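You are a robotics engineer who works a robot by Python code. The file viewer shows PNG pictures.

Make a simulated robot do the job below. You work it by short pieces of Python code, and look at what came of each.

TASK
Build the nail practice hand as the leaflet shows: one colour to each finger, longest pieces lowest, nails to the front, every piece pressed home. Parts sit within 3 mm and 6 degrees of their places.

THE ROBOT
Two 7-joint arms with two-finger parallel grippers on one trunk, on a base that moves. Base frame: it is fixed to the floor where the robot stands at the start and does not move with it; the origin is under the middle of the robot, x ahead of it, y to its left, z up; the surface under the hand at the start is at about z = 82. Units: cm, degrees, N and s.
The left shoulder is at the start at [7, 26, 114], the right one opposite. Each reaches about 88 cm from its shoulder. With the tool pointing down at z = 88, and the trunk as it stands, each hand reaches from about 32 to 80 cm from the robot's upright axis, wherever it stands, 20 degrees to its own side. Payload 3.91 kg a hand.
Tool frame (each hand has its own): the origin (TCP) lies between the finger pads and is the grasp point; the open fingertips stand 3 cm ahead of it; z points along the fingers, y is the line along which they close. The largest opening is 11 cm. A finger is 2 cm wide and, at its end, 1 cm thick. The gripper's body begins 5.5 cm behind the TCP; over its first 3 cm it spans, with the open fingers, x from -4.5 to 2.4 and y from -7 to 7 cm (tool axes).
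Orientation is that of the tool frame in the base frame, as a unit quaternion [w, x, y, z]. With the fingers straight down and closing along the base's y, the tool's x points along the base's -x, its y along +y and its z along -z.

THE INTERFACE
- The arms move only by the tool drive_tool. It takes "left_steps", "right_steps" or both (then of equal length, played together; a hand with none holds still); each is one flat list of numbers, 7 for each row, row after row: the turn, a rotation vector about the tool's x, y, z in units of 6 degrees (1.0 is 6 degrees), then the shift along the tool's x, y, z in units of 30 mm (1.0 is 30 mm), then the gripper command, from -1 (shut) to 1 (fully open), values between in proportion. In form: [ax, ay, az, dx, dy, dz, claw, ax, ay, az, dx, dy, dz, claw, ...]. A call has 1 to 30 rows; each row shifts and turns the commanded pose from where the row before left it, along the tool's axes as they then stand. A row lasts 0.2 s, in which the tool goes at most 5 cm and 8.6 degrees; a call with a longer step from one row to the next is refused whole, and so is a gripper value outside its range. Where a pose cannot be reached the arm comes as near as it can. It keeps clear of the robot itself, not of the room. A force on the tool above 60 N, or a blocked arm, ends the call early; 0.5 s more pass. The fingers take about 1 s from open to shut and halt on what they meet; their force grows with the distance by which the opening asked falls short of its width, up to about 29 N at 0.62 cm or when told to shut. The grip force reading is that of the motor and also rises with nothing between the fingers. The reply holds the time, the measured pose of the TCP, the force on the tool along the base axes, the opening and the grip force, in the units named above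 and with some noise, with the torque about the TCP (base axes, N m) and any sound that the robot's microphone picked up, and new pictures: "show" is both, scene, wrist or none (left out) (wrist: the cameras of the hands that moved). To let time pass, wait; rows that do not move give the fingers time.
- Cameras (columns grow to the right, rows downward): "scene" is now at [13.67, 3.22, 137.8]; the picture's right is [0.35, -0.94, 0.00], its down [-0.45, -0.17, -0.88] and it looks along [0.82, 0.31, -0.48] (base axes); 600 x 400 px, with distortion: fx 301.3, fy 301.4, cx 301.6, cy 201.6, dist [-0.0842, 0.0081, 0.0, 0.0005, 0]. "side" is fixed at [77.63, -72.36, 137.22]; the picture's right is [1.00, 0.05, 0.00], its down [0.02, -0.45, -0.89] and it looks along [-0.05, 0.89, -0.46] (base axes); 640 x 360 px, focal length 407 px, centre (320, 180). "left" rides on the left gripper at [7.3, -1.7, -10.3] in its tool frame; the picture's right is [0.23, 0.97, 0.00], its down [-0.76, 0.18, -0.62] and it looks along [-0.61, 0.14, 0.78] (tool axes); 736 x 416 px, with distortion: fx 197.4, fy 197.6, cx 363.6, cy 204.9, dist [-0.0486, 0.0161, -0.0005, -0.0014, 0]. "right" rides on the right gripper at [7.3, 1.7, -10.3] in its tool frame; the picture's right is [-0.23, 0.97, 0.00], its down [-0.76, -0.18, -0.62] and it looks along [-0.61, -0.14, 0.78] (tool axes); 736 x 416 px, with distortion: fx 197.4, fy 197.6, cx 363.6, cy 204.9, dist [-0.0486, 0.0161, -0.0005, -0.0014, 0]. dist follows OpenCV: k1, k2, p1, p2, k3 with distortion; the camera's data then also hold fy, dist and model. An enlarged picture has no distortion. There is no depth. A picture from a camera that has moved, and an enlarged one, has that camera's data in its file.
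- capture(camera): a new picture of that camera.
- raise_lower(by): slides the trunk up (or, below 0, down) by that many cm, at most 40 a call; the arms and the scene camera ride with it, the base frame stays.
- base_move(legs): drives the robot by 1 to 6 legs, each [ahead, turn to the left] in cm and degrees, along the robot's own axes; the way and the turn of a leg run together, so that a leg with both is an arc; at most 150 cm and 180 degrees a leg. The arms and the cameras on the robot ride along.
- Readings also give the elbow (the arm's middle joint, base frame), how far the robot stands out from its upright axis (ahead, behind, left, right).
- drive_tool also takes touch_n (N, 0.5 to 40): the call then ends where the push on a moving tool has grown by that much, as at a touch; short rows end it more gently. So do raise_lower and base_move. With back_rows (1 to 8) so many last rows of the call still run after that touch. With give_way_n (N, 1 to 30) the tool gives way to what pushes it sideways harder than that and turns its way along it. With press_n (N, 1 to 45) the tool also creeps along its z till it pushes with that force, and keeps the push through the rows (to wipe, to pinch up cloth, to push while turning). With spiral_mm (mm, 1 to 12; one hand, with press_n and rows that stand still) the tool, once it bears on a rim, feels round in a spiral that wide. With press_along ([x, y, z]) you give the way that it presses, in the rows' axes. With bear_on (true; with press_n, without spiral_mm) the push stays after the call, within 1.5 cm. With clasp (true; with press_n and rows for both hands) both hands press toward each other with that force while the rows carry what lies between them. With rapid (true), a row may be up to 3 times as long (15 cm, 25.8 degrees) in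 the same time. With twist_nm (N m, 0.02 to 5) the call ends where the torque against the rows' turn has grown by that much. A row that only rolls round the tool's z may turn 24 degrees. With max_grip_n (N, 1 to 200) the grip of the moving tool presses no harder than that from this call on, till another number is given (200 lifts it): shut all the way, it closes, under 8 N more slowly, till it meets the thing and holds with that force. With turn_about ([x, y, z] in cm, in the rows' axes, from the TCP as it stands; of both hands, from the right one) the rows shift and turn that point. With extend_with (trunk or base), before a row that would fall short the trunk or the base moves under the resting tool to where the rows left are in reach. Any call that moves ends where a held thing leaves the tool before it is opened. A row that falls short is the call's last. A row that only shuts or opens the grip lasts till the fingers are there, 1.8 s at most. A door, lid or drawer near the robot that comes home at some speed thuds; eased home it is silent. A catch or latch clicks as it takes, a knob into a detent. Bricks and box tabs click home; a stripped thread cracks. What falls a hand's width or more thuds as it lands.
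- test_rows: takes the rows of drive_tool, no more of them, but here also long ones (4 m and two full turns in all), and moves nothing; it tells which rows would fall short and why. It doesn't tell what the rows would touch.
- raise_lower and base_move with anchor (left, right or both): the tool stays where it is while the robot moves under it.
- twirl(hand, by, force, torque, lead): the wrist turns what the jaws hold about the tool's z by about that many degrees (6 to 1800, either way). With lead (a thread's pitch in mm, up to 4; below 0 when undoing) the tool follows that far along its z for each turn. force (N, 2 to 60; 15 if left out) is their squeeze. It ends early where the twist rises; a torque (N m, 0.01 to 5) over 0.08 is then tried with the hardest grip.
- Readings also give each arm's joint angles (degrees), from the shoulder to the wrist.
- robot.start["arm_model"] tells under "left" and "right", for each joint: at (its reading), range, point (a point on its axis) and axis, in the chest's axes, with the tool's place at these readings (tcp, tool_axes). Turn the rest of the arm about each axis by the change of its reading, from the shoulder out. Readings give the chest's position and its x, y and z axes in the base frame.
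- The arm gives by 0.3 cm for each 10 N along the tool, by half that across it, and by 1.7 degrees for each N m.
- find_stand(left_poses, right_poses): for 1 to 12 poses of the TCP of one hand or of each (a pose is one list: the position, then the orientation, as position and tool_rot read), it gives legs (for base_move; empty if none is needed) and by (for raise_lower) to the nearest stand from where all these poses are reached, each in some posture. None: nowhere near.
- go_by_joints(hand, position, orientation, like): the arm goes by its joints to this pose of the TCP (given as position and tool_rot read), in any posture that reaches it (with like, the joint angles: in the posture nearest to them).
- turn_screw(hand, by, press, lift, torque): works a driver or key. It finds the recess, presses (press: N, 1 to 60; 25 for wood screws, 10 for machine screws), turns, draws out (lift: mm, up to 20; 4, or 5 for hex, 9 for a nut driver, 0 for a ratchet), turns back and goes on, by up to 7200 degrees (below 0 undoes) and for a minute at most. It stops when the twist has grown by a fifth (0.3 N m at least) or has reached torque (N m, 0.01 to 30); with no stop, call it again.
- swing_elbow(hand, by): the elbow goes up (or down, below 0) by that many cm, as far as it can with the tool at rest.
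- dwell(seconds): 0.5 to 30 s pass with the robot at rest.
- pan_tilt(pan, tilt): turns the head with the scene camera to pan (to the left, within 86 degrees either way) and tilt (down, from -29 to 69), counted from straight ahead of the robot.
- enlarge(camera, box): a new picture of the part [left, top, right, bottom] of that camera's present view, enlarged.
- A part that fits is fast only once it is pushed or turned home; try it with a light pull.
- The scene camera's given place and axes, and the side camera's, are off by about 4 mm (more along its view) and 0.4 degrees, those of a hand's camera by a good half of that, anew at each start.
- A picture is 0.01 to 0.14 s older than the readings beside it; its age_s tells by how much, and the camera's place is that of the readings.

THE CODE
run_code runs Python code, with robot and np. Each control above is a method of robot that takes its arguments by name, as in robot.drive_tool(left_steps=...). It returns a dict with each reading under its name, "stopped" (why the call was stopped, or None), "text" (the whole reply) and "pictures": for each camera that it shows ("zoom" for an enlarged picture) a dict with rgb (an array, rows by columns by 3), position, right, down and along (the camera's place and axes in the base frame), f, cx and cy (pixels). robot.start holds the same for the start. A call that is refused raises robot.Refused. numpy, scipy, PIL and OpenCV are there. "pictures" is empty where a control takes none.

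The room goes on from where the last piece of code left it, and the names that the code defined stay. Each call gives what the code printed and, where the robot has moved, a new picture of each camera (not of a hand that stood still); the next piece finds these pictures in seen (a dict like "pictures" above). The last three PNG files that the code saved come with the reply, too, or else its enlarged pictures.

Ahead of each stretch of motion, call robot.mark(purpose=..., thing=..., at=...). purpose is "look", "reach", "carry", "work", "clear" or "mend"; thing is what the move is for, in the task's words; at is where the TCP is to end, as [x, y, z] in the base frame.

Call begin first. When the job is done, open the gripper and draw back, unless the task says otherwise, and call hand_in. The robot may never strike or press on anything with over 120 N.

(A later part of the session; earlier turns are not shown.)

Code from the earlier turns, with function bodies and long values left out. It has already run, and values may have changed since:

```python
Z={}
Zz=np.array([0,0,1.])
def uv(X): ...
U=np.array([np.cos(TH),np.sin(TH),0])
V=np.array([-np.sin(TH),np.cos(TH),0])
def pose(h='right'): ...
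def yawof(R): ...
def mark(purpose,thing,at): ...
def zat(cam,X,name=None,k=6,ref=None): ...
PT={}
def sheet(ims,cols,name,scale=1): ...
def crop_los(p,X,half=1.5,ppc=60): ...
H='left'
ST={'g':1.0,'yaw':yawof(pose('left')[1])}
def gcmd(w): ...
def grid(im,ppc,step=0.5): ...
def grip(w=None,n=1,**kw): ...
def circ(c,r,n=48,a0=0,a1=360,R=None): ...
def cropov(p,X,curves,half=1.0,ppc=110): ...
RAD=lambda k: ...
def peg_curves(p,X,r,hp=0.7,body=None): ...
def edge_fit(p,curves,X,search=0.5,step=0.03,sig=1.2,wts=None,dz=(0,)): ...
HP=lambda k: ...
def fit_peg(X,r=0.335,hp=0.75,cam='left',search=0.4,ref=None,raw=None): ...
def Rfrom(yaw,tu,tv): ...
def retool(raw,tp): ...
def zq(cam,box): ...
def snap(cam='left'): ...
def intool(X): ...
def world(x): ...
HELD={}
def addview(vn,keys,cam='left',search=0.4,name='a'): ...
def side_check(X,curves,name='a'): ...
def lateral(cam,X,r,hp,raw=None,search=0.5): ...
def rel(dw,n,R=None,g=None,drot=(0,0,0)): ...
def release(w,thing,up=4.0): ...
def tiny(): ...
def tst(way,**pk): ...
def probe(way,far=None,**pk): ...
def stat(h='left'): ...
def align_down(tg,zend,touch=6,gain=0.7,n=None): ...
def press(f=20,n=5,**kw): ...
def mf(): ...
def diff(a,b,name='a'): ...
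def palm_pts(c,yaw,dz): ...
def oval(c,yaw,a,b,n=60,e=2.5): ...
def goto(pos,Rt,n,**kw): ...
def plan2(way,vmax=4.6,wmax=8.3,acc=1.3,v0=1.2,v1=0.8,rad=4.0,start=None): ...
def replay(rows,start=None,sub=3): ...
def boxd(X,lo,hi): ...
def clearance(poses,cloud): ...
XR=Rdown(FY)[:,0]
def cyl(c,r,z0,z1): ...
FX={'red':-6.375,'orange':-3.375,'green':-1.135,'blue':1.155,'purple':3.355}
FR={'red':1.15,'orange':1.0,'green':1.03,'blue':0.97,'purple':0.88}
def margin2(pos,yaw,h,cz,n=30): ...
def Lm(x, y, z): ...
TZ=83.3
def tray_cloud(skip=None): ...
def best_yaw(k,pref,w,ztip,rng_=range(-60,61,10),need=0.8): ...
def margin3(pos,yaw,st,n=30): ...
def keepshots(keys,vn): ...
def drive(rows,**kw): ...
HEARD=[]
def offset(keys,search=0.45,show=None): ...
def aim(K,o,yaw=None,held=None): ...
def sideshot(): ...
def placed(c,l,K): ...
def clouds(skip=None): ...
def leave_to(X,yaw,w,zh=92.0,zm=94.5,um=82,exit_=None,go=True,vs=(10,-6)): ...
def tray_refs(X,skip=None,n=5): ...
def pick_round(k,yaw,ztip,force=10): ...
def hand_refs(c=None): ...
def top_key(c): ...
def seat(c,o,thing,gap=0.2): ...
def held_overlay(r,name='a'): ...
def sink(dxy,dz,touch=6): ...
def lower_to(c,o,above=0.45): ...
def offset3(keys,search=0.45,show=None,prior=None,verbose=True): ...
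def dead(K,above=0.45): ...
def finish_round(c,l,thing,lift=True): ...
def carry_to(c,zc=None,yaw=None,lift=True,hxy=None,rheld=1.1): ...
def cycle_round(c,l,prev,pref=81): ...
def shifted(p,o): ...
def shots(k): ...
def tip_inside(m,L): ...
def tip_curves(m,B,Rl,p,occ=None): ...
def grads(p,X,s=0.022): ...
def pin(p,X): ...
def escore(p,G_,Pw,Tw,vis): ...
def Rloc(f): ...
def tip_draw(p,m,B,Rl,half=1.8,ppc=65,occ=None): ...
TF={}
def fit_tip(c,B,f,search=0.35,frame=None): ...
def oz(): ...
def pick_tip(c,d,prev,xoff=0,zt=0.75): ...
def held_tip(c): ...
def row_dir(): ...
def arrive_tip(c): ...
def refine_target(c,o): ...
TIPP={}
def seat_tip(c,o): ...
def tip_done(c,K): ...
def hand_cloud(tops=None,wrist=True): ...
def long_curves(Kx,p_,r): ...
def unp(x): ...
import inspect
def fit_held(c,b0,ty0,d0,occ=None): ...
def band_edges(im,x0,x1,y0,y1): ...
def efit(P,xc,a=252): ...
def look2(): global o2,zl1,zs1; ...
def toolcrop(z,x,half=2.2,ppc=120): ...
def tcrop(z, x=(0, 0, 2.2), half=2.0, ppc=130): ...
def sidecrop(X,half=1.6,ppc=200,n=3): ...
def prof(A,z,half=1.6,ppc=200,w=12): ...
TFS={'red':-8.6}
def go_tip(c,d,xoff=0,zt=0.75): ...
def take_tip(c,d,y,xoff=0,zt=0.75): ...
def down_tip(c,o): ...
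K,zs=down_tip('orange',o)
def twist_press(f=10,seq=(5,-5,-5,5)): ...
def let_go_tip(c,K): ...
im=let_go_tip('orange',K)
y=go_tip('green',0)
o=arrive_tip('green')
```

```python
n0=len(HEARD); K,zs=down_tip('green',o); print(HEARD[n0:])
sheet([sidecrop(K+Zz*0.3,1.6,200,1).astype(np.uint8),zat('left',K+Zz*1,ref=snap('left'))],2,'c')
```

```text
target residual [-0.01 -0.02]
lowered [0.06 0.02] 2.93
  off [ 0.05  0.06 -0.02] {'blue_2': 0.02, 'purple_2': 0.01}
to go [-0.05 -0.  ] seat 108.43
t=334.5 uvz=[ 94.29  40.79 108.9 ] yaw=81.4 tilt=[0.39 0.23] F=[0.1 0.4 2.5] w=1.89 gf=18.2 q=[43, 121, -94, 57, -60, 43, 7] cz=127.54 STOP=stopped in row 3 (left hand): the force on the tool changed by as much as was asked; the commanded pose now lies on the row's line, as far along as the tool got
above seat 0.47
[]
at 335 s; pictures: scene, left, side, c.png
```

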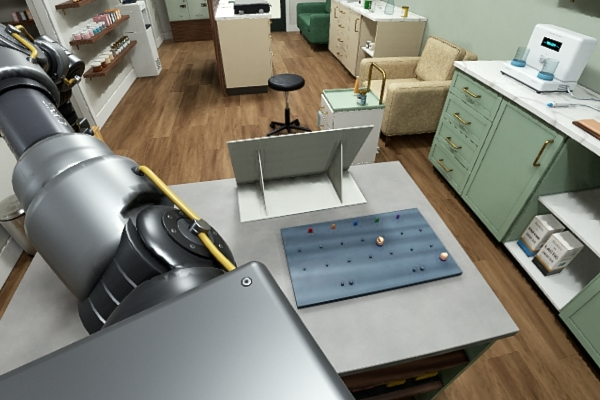

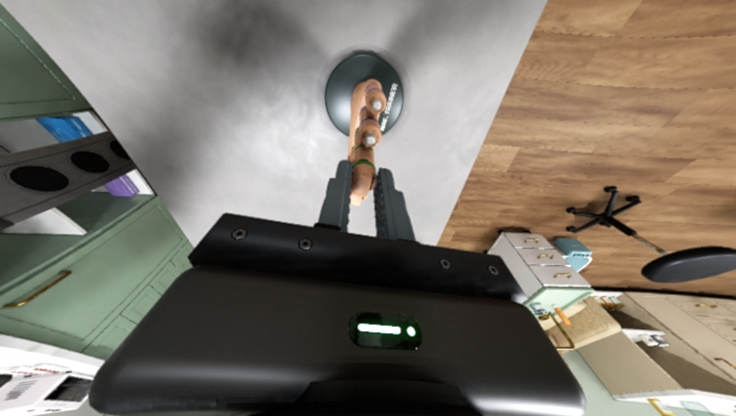

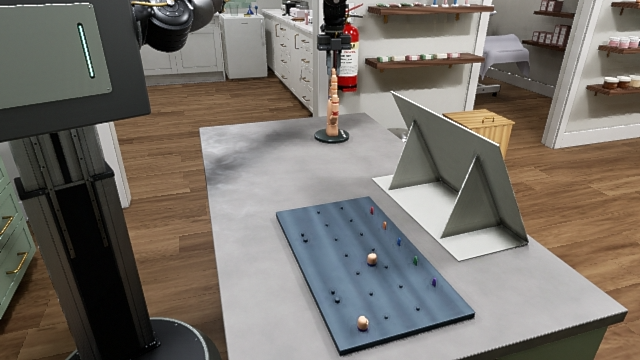

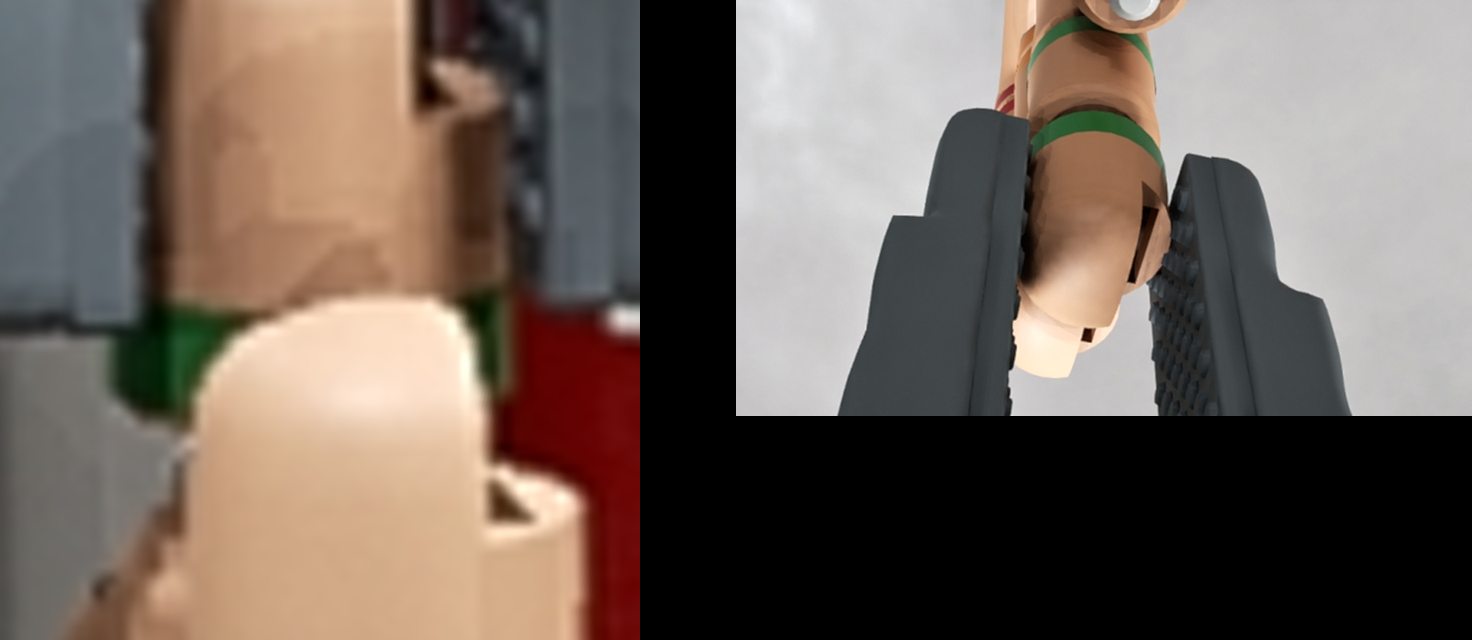

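```python
ok=twist_press(14,(4,-4,-4,4,0))
sheet([sidecrop(K+Zz*0.3,1.6,200,1).astype(np.uint8),zat('left',K+Zz*1,ref=snap('left'))],2,'c')
```

```text
>> ['heard: snap']
t=335.8 uvz=[ 94.33  40.67 108.42] yaw=81.6 tilt=[0.49 0.29] F=[ 0.9 -1.5  8.5] w=1.89 gf=18.7 q=[44, 121, -94, 57, -60, 42, 7] cz=127.64
moved [ 0.03 -0.12 -0.48] [(335.8, 'heard: snap')] [0.0, -0.03, 0.0]
at 336 s; pictures: scene, left, side, c.png
```

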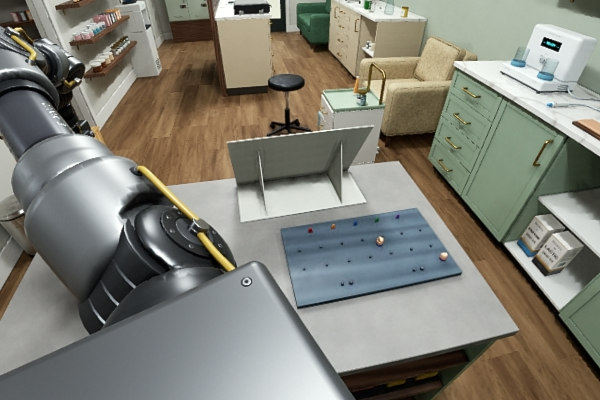

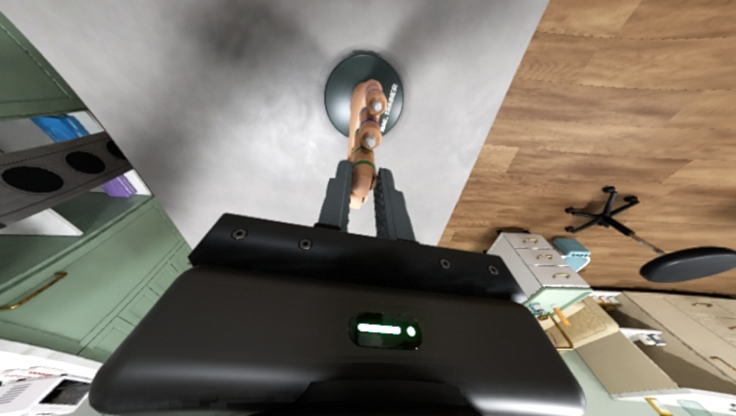

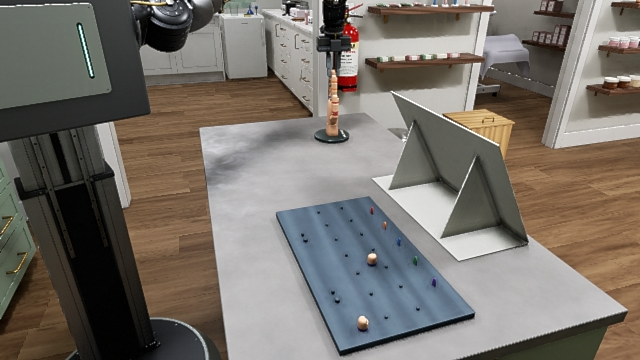

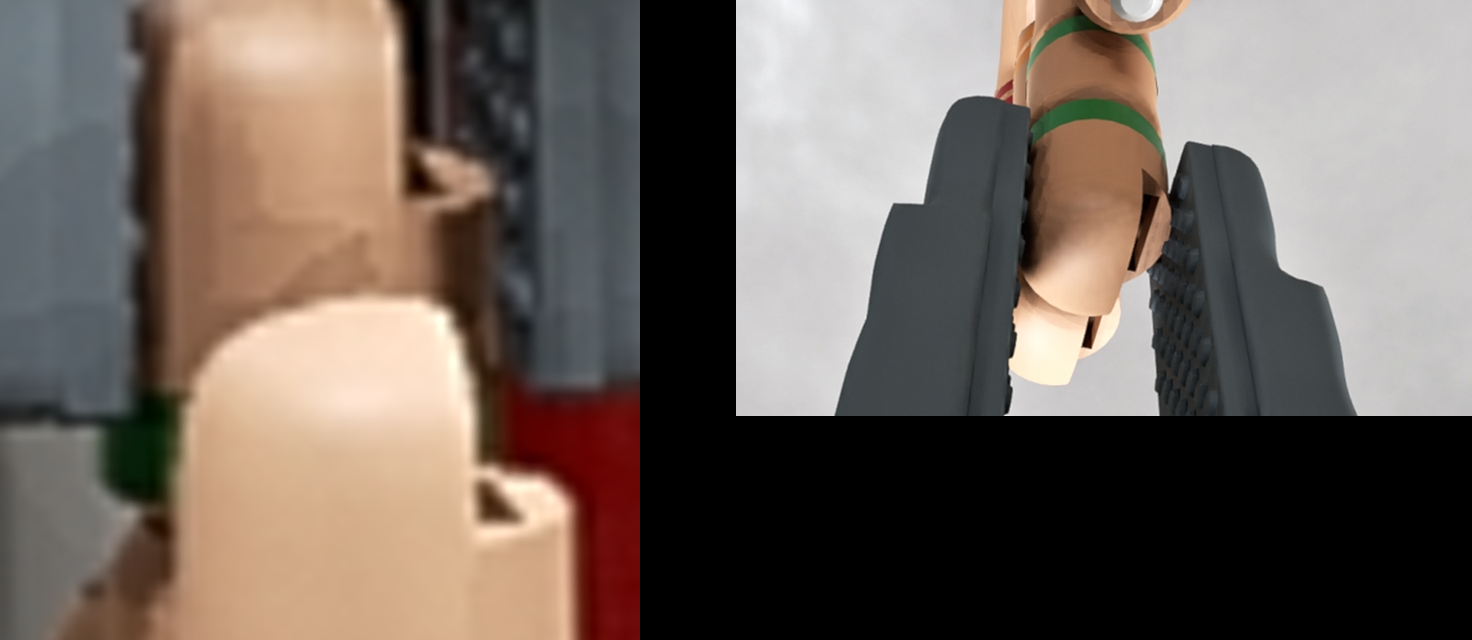

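```python
im=let_go_tip('green',K); sheet([im],1,'c')
assert abs(TFS['green']+9.1)<4
y=go_tip('blue',-11); take_tip('blue',-11,y)
```

```text
t=336.8 uvz=[ 94.32  40.84 108.29] yaw=81.6 tilt=[0.49 0.29] F=[-0.4  0.8 -0.1] w=4.2 gf=0.0 q=[44, 121, -94, 57, -60, 42, 7] cz=127.72
green seated: off [-0.11  0.09] facing -9.3 0.48
no 94.5 82 left hand would fall short: row 21 (row 21: joint 5, 7 at its end (1 is at the shoulder); short by 7.6 cm and 0.0 degrees; another [0.95 6.29 8.9 ]
no 93.0 82 left hand would fall short: row 21 (row 21: joint 5, 7 at its end (1 is at the shoulder); short by 7.6 cm and 0.0 degrees; another [0.95 6.29 8.71]
no 93.0 86 left hand would fall short: row 21 (row 21: joint 5, 7 at its end (1 is at the shoulder); short by 7.2 cm and 0.0 degrees; another [0.95 3.24 8.5 ]
no 92 86 left hand would fall short: row 21 (row 21: joint 5, 7 at its end (1 is at the shoulder); short by 7.6 cm and 0.0 degrees; another [0.95 3.26 8.34]
no 92 78 left hand would fall short: row 21 (row 21: joint 5, 7 at its end (1 is at the shoulder); short by 7.2 cm and 0.0 degrees; another [0.95 6.29 8.8 ]
Traceback (most recent call last):
  File "code138", line 3, in <module>
    y=go_tip('blue',-11); take_tip('blue',-11,y)
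  File "code129", line 4, in go_tip
    mark('reach',thing,np.r_[PT[k][:2],TZ+zt+3]); leave_to(PT[k]+Rdown(y)[:,0]*xoff,y,w,zh=90.6); return y
                                                  ~~~~~~~~^^^^^^^^^^^^^^^^^^^^^^^^^^^^^^^^^^^^^^
  File "code79", line 15, in leave_to
    else: raise RuntimeError('no path')
          ^^^^^^^^^^^^^^^^^^^^^^^^^^^^^
RuntimeError: no path
at 337 s; pictures: scene, left, side, c.png
```

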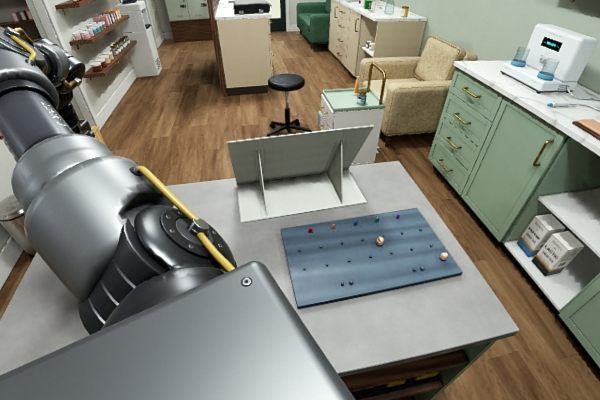

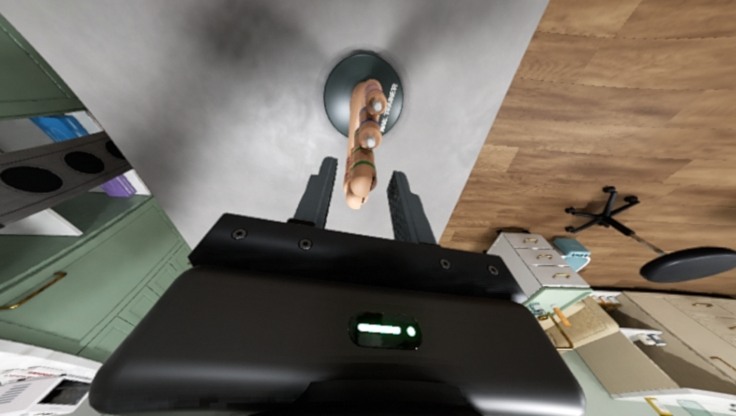

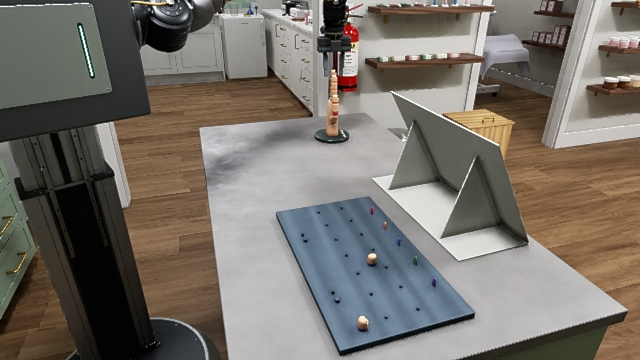

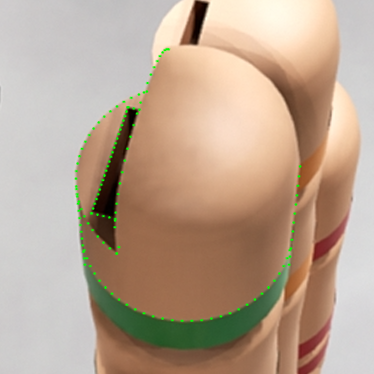

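```python
src=inspect.getsource(leave_to).replace("vs=(10,-6)):","vs=(10,-6),far=None):").replace("far=W(68,-40,92)","far=W(68,-40,92) if far is None else far")
exec(src)
c='blue'; k='blue3'; d=-11; y=TF[c]+90+d; w=2*FR[c]+1.2
leave_to(PT[k],y,w,zh=90.6,far=np.r_[PT[k][:2],TZ+3.7],go=False)
mark('reach','blue fingertip',np.r_[PT[k][:2],TZ+3.75]); leave_to(PT[k],y,w,zh=90.6,far=np.r_[PT[k][:2],TZ+3.7]); take_tip('blue',-11,y)
```

```text
clear [0.95 6.29 8.9 ]
clear [0.95 6.29 8.9 ]
20 rows; err [ 0.05 -0.07  0.52] t=341.3 uvz=[ 77.95 -33.35  91.12] yaw=168.6 tilt=[0. 0.] F=[0.4 0.3 0.1] w=3.12 gf=0.0 q=[81, 43, -94, 67, -78, -2, 170] cz=127.44
tip [0.01 0.07] 0.7 0.55 oz 0.020000000000003126
3 rows; err [ 0.1  -0.13 -0.04] t=342.3 uvz=[ 78.01 -33.34  87.03] yaw=169.2 tilt=[-0.14 -0.08] F=[ 0.4  0.2 -0.1] w=3.12 gf=0.1 q=[78, 42, -97, 64, -73, -1, 170] cz=127.41
t=343.8 uvz=[ 77.92 -33.17  87.01] yaw=169.2 tilt=[-0.14 -0.08] F=[-0.4  0.   0.8] w=1.79 gf=17.0 q=[78, 42, -97, 64, -73, -1, 170] cz=127.41
held [0.06 0.03 3.75] delta -10.2 0.42
at 344 s; pictures: scene, left, side, a.png
```

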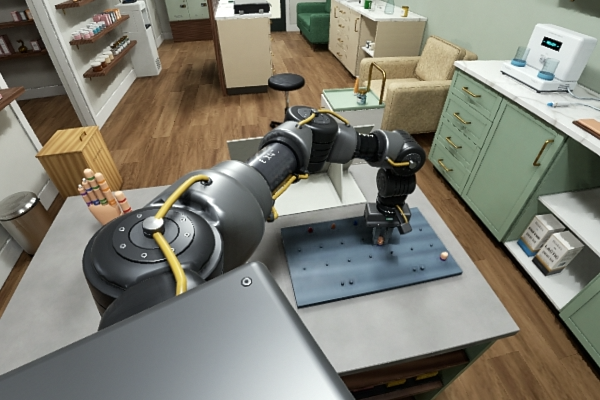

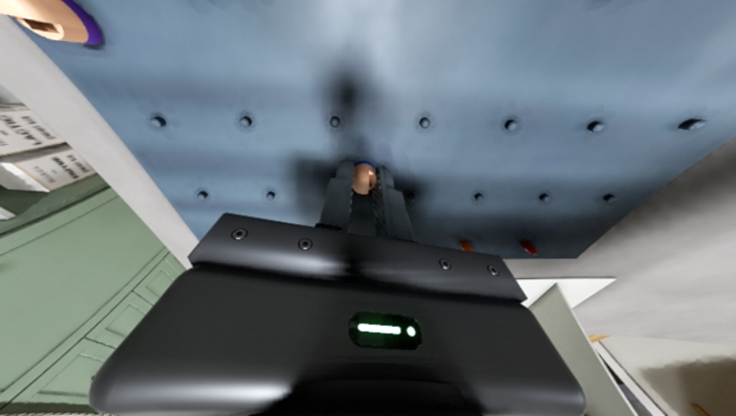

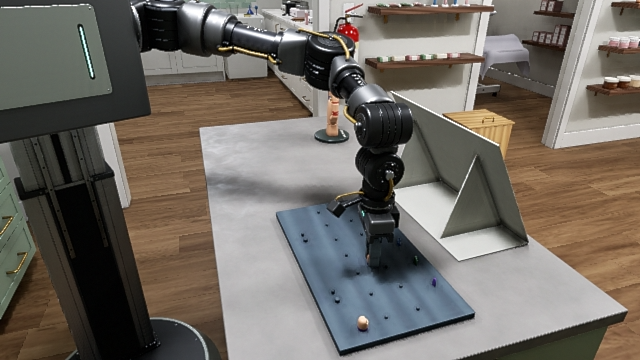

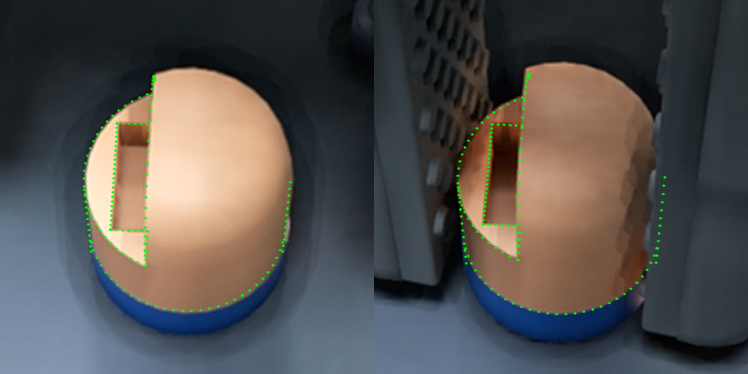

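```python
zslot=zat('left',world([0.06,0.03,2.3]),ref=snap('left')); HELD['d']=-10.6; o=arrive_tip('blue')
```

```text
clear [ 1.65  5.72 12.32] 1.33
22 rows; err [ 0.02  0.07 -0.07] t=349.0 uvz=[ 94.83  43.09 112.55] yaw=70.3 tilt=[-0.16 -0.2 ] F=[0.4 0.1 0.3] w=1.79 gf=17.4 q=[36, 119, -96, 47, -60, 54, -9] cz=127.6
  off [ 0.04  0.05 -0.  ] {'blue_2': 0.01, 'purple_2': 0.01}
row turn (np.float64(-0.6138385100547096), 2)
held [0.06 0.04 3.75] delta -11.2 0.44
at 349 s; pictures: scene, left, side, a.png, b.png
```

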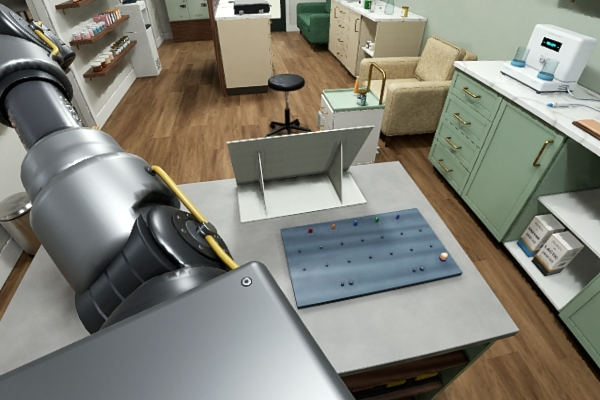

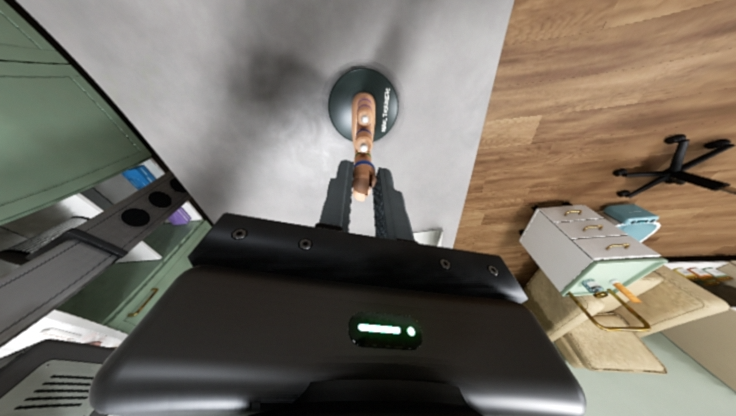

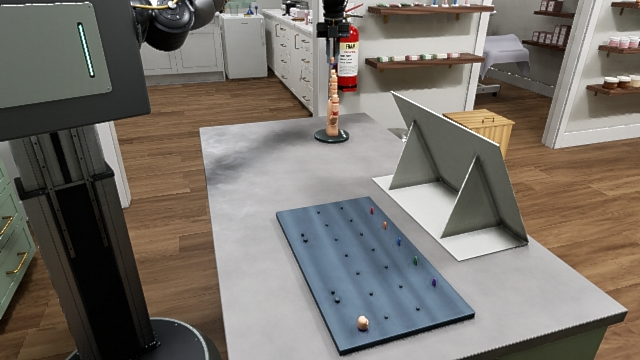

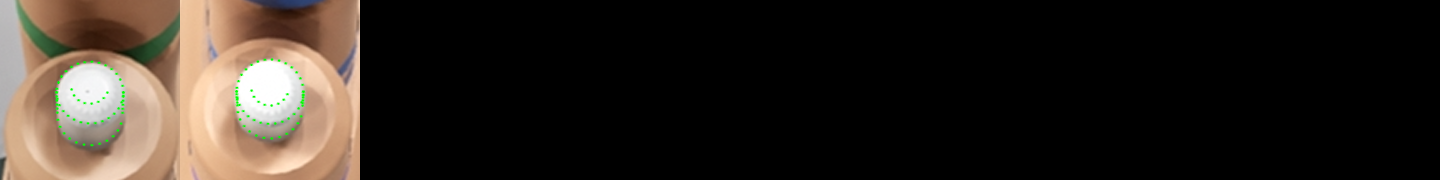

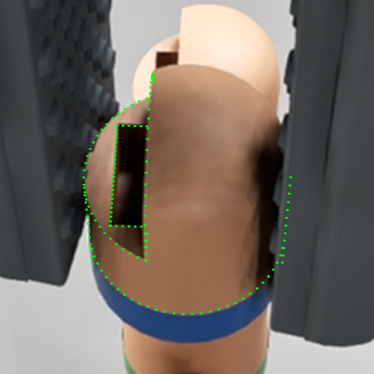

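```python
n0=len(HEARD); K,zs=down_tip('blue',o); print(HEARD[n0:])
sheet([zat('left',K+Zz*1,ref=snap('left'))],1,'c')
if pose(H)[0][2]-zs<0.6: ok=twist_press(14,(3,-4,-4,4,0)); sheet([zat('left',K+Zz*1,ref=snap('left'))],1,'a')
```

```text
target residual [-0.  0.]
lowered [0.01 0.01] 3.78
  off [ 0.04 -0.04 -0.05] {'purple_2': 0.03}
to go [0.01 0.08] seat 107.52
t=351.5 uvz=[ 94.75  43.06 107.99] yaw=70.3 tilt=[-0.16 -0.2 ] F=[ 0.9  0.8 -1.4] w=1.79 gf=16.6 q=[44, 118, -100, 49, -58, 48, -8] cz=127.59 STOP=stopped in row 3 (left hand): the force on the tool changed by as much as was asked; the commanded pose now lies on the row's line, as far along as the tool got
above seat 0.47
[]
  >> ['heard: snap']
t=353.0 uvz=[ 94.65  43.11 107.46] yaw=69.5 tilt=[ 0.14 -0.31] F=[0.8 0.4 9.7] w=1.79 gf=17.5 q=[45, 117, -101, 49, -58, 48, -8] cz=127.6
moved [-0.1   0.05 -0.53] [(353.0, 'heard: snap')] [0.03, -0.03, -0.06]
at 353 s; pictures: scene, left, side, c.png, a.png
```

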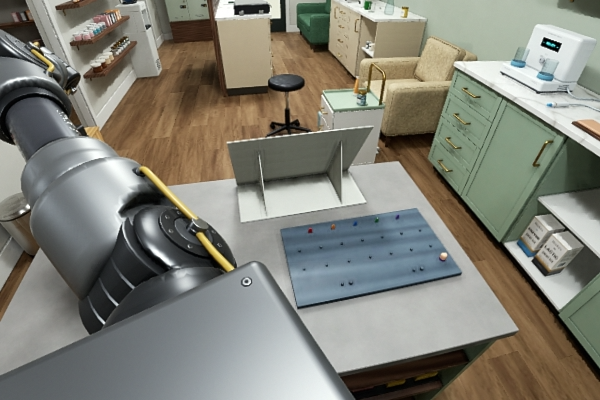

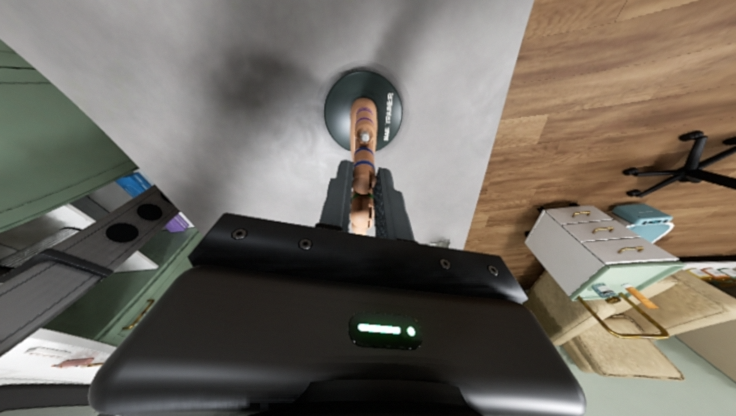

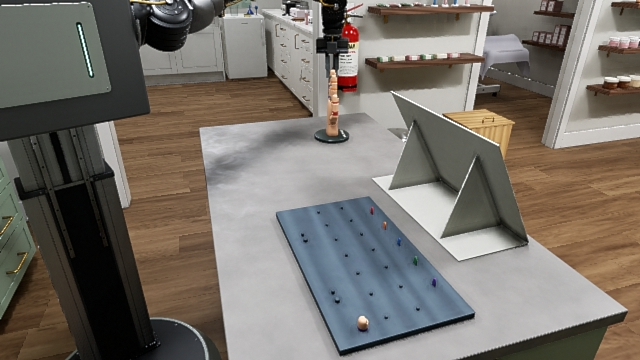

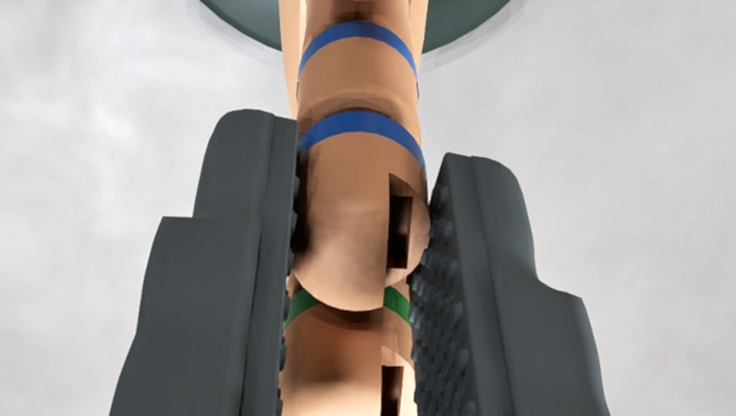

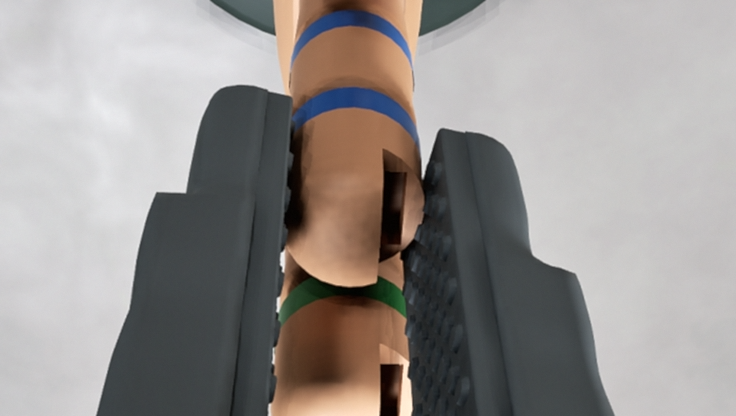

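```python
im=let_go_tip('blue',K); zslot2=zat('left',K+Zz*1,ref=snap('left')); sheet([im],1,'c')
c='purple'; k='purple3'; y=TF[c]+90; w=2*FR[c]+1.2
for zh in (90.6,94,97,100):
    try: leave_to(PT[k],y,w,zh=zh,far=np.r_[PT[k][:2],TZ+3.7] if zh==90.6 else np.r_[PT[k][:2],zh-1],go=False); print(zh,'ok')
    except Exception as e: print(zh,e)
for cz in (128,124,120,118): print(cz,[margin3(np.r_[PT[k][:2],z],y,(16.82,4.97,-68.2,cz)) for z in (87,91,95,100)])
```

```text
t=353.9 uvz=[ 94.74  42.88 107.36] yaw=69.5 tilt=[ 0.14 -0.31] F=[-0.3  0.  -0.6] w=4.18 gf=0.1 q=[45, 117, -101, 50, -58, 47, -8] cz=127.64
blue seated: off [-0.04 -0.02] facing -10.0 0.51
clear [0.85 5.35 7.72]
90.6 ok
clear [0.85 5.35 7.72]
94 ok
clear [0.85 5.35 7.72]
97 ok
clear [0.85 5.35 7.72]
100 ok
128 [' 1/20', '11/21', '14/31', '15/37']
124 ['11/22', '14/25', '14/36', '10/35']
120 ['16/29', '15/35', ' 9/34', '10/37']
118 ['13/29', '13/38', '12/38', ' 8/35']
at 354 s; pictures: scene, left, side, c.png
```

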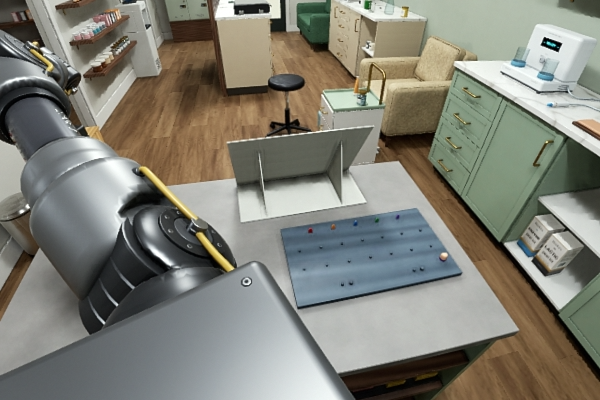

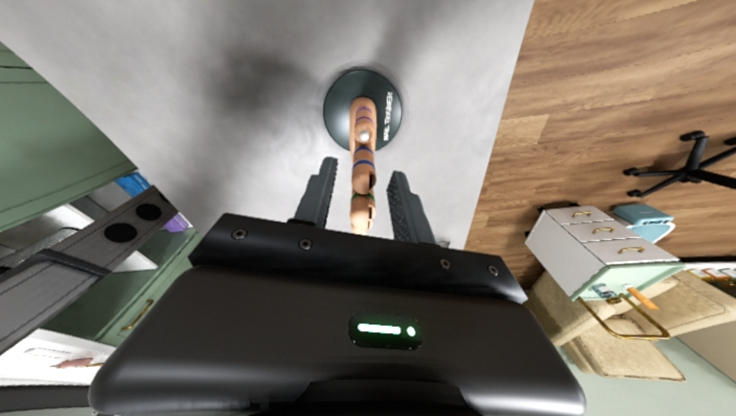

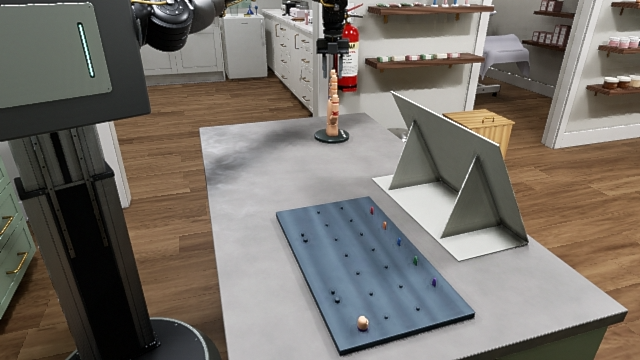

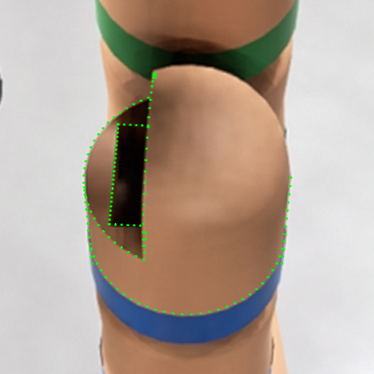

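```python
mark('reach','purple fingertip',np.r_[PT[k][:2],TZ+3.75]); leave_to(PT[k],y,w,zh=90.6,far=np.r_[PT[k][:2],TZ+3.7]); take_tip('purple',0,y)
```

```text
clear [0.85 5.35 7.72]
24 rows; err [-0.19  0.12 -0.26] t=359.2 uvz=[ 69.29 -48.54  90.34] yaw=89.4 tilt=[-0.48  0.09] F=[-0.9 -0.2 -0.1] w=3.0 gf=0.0 q=[84, 4, -134, 19, -65, 39, 94] cz=127.59
tip [-0.07 -0.2 ] 0.2 0.49 oz 0.05731035652563321
3 rows; err [ 0.1   0.16 -0.03] t=360.4 uvz=[ 69.52 -48.71  87.08] yaw=89.3 tilt=[0.19 0.13] F=[-0.2  0.3  0.2] w=3.0 gf=0.0 q=[80, 3, -146, 18, -53, 47, 104] cz=127.56
t=361.6 uvz=[ 69.53 -48.77  87.13] yaw=89.5 tilt=[0.19 0.13] F=[-0.1  0.1  0.9] w=1.7 gf=18.1 q=[80, 3, -146, 18, -53, 47, 105] cz=127.56
held [0.03 0.05 3.75] delta 0.2 0.36
at 362 s; pictures: scene, left, side, a.png
```

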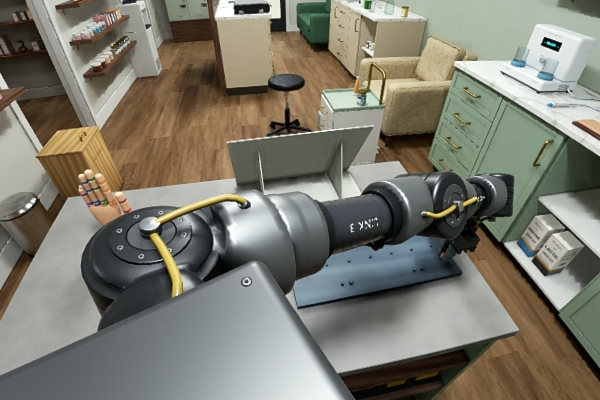

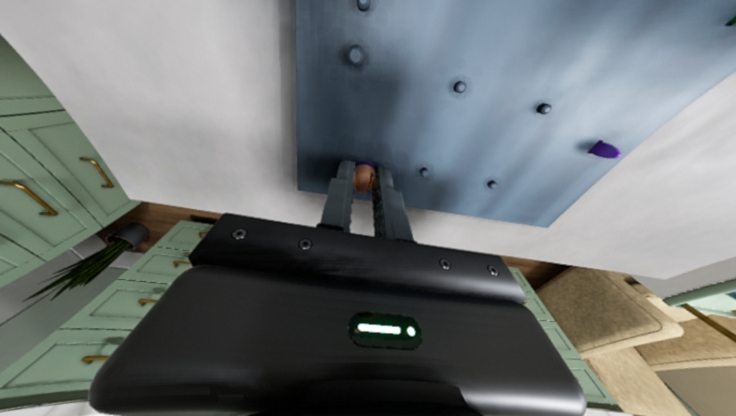

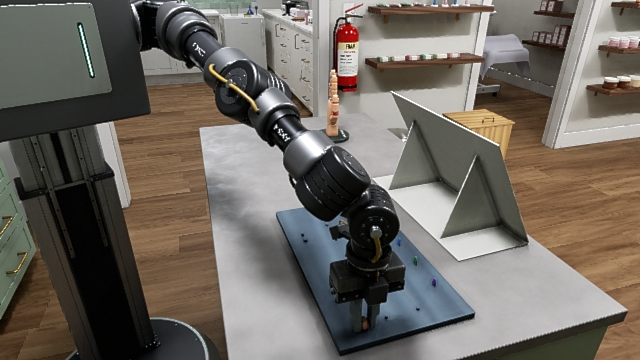

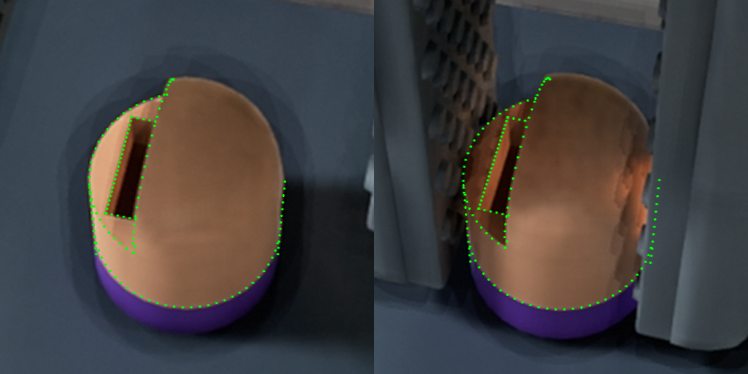

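```python
HELD['d']=0; o=arrive_tip('purple')
```

```text
clear [ 1.    6.37 12.21] 1.38
26 rows; err [ 0.25 -0.05 -0.36] t=367.3 uvz=[ 95.39  45.17 112.26] yaw=81.2 tilt=[ 0.02 -0.26] F=[0.2 0.7 0.2] w=1.7 gf=18.5 q=[36, 115, -104, 39, -56, 62, 0] cz=127.74
  off [ 0.18 -0.07  0.01] {'purple_2': 0.0}
row turn None
held [0.05 0.03 3.75] delta 0.4 0.4
at 367 s; pictures: scene, left, side, a.png, b.png
```

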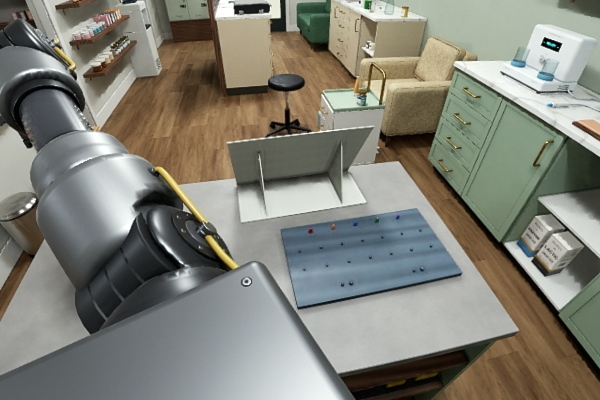

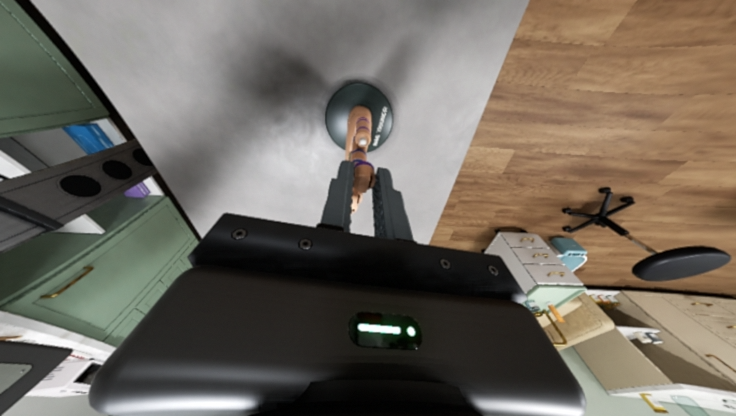

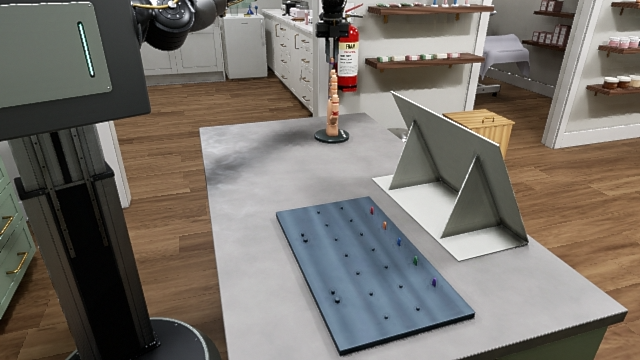

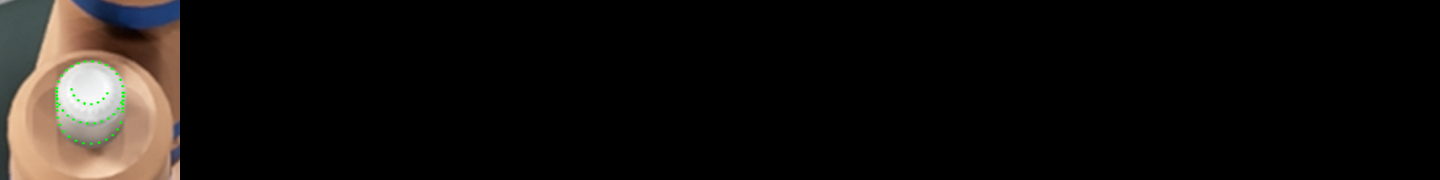

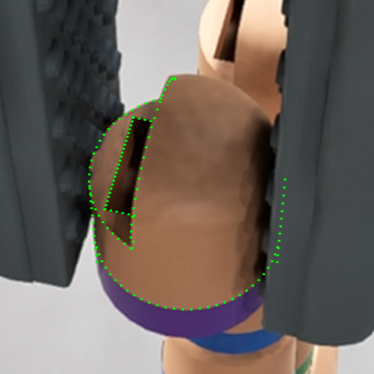

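```python
lower_to('purple',o,above=2.6); o=offset3(['purple_2'],show='b')
n0=len(HEARD); K,zs=down_tip('purple',o); print(HEARD[n0:])
sheet([zat('left',K+Zz*1,ref=snap('left'))],1,'c')
if pose(H)[0][2]-zs<0.58: ok=twist_press(14,(3,-4,-4,4,0)); sheet([zat('left',K+Zz*1,ref=snap('left'))],1,'a')
```

```text
lowered [-0.06 -0.02] 3.31
  off [ 0.04  0.09 -0.06] {'purple_2': 0.0}
target residual [0. 0.]
lowered [-0.03  0.01] 2.26
  off [-0.05  0.05 -0.  ] {}
to go [0. 0.] seat 105.59
t=371.0 uvz=[ 95.2   45.17 106.01] yaw=81.2 tilt=[ 0.02 -0.26] F=[ 1.   0.2 -0.4] w=1.7 gf=18.9 q=[48, 113, -110, 40, -55, 54, 2] cz=127.73 STOP=stopped in row 3 (left hand): the force on the tool changed by as much as was asked; the commanded pose now lies on the row's line, as far along as the tool got
above seat 0.42
[]
  >> ['heard: snap']
t=372.2 uvz=[ 95.13  45.36 105.51] yaw=79.6 tilt=[0.2  0.11] F=[1.3 0.1 7.6] w=1.7 gf=18.6 q=[49, 113, -111, 42, -54, 52, 1] cz=127.77
moved [-0.07  0.19 -0.5 ] [(372.2, 'heard: snap')] [0.04, -0.05, 0.0]
at 372 s; pictures: scene, left, side, b.png, c.png, a.png
```

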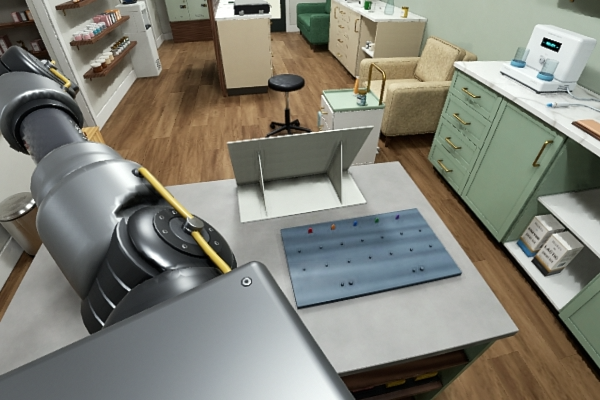

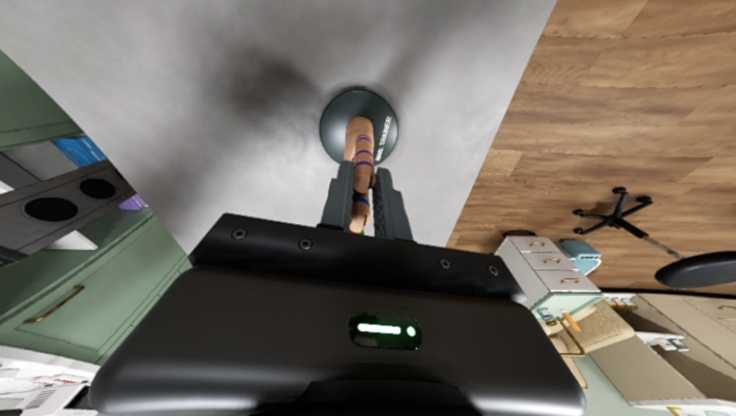

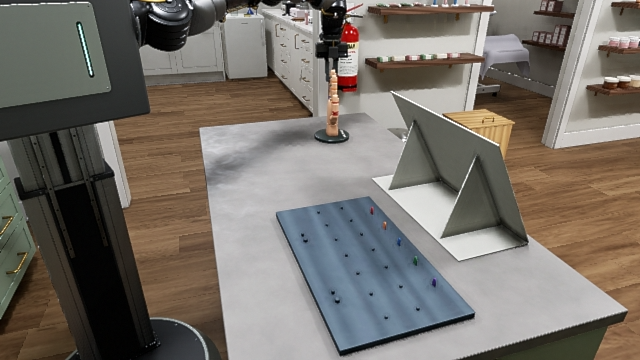

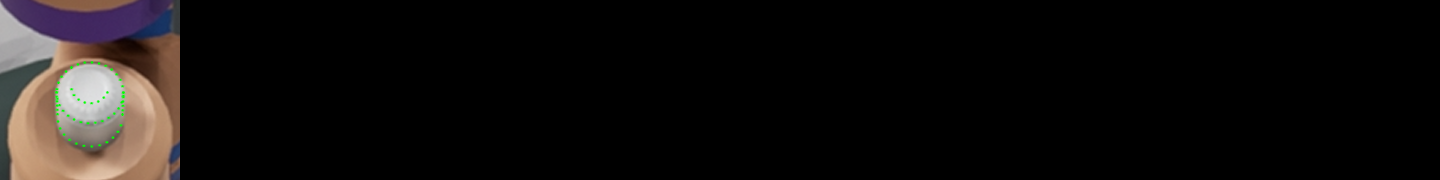

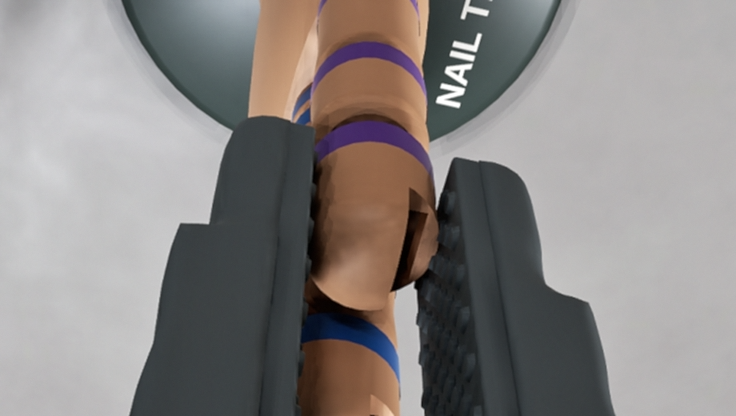

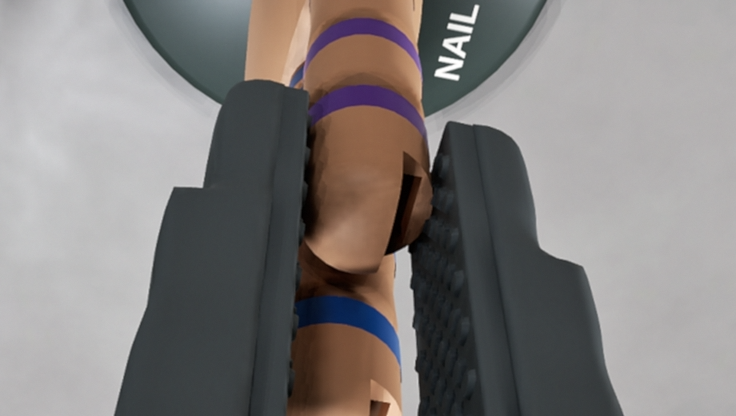

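```python
im=let_go_tip('purple',K); zslot3=zat('left',K+Zz*1,ref=snap('left')); print(TFS)
ims=[]
for c in FX:
    k=c+'4'; S=shots(k); print(k,len(S),uv(PT[k]),[ (round(float(np.linalg.norm(p['position']-PT[k])),1), round(float(np.degrees(np.arctan2((p['position']-PT[k])@V,(p['position']-PT[k])@U)))), round(float(np.degrees(np.arcsin((p['position']-PT[k])[2]/np.linalg.norm(p['position']-PT[k])))))) for p in S])
    S=sorted(S,key=lambda p:np.linalg.norm(p['position']-PT[k]))[:4]
    row=[crop_los(p,PT[k]-Zz*0.9,1.4,110)[0] for p in S]; row+=[np.zeros_like(im[:308,:308])]*(4-len(row)); ims+=row
sheet(ims,4,'c'); print([k for k in Z.keys()])
```

```text
t=373.2 uvz=[ 95.14  45.19 105.4 ] yaw=79.6 tilt=[0.2  0.11] F=[0.6 0.1 0.7] w=4.16 gf=0.1 q=[49, 114, -110, 42, -54, 52, 1] cz=127.66
purple seated: off [-0.01  0.05] facing -10.3 0.46
{'red': -8.6, 'orange': np.float64(-10.16351402651765), 'green': np.float64(-9.285584737950538), 'blue': np.float64(-9.979005134974946), 'purple': np.float64(-10.272513443658381)}
red4 1 [ 86.09 -14.88  84.98] [(24.5, 115, 57)]
orange4 1 [ 86.27 -21.8   85.03] [(18.0, 162, 69)]
green4 4 [ 86.61 -35.57  85.16] [(18.8, 171, 68), (27.3, 176, 44), (17.1, 164, 73), (23.9, 112, 44)]
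blue4 2 [ 86.42 -28.64  85.12] [(19.6, -140, 63), (20.0, 125, 57)]
purple4 4 [ 86.79 -42.62  85.11] [(20.6, 131, 58), (28.7, 157, 41), (19.5, 157, 67), (19.1, 121, 59)]
['s1', 's2', 's3', 'd1', 'd2', 'd3', 'a', 'b', 'c', 's0_full', 'b_r', 'b_s', 'b_d', 'rc']
at 373 s; pictures: scene, left, side, c.png
```

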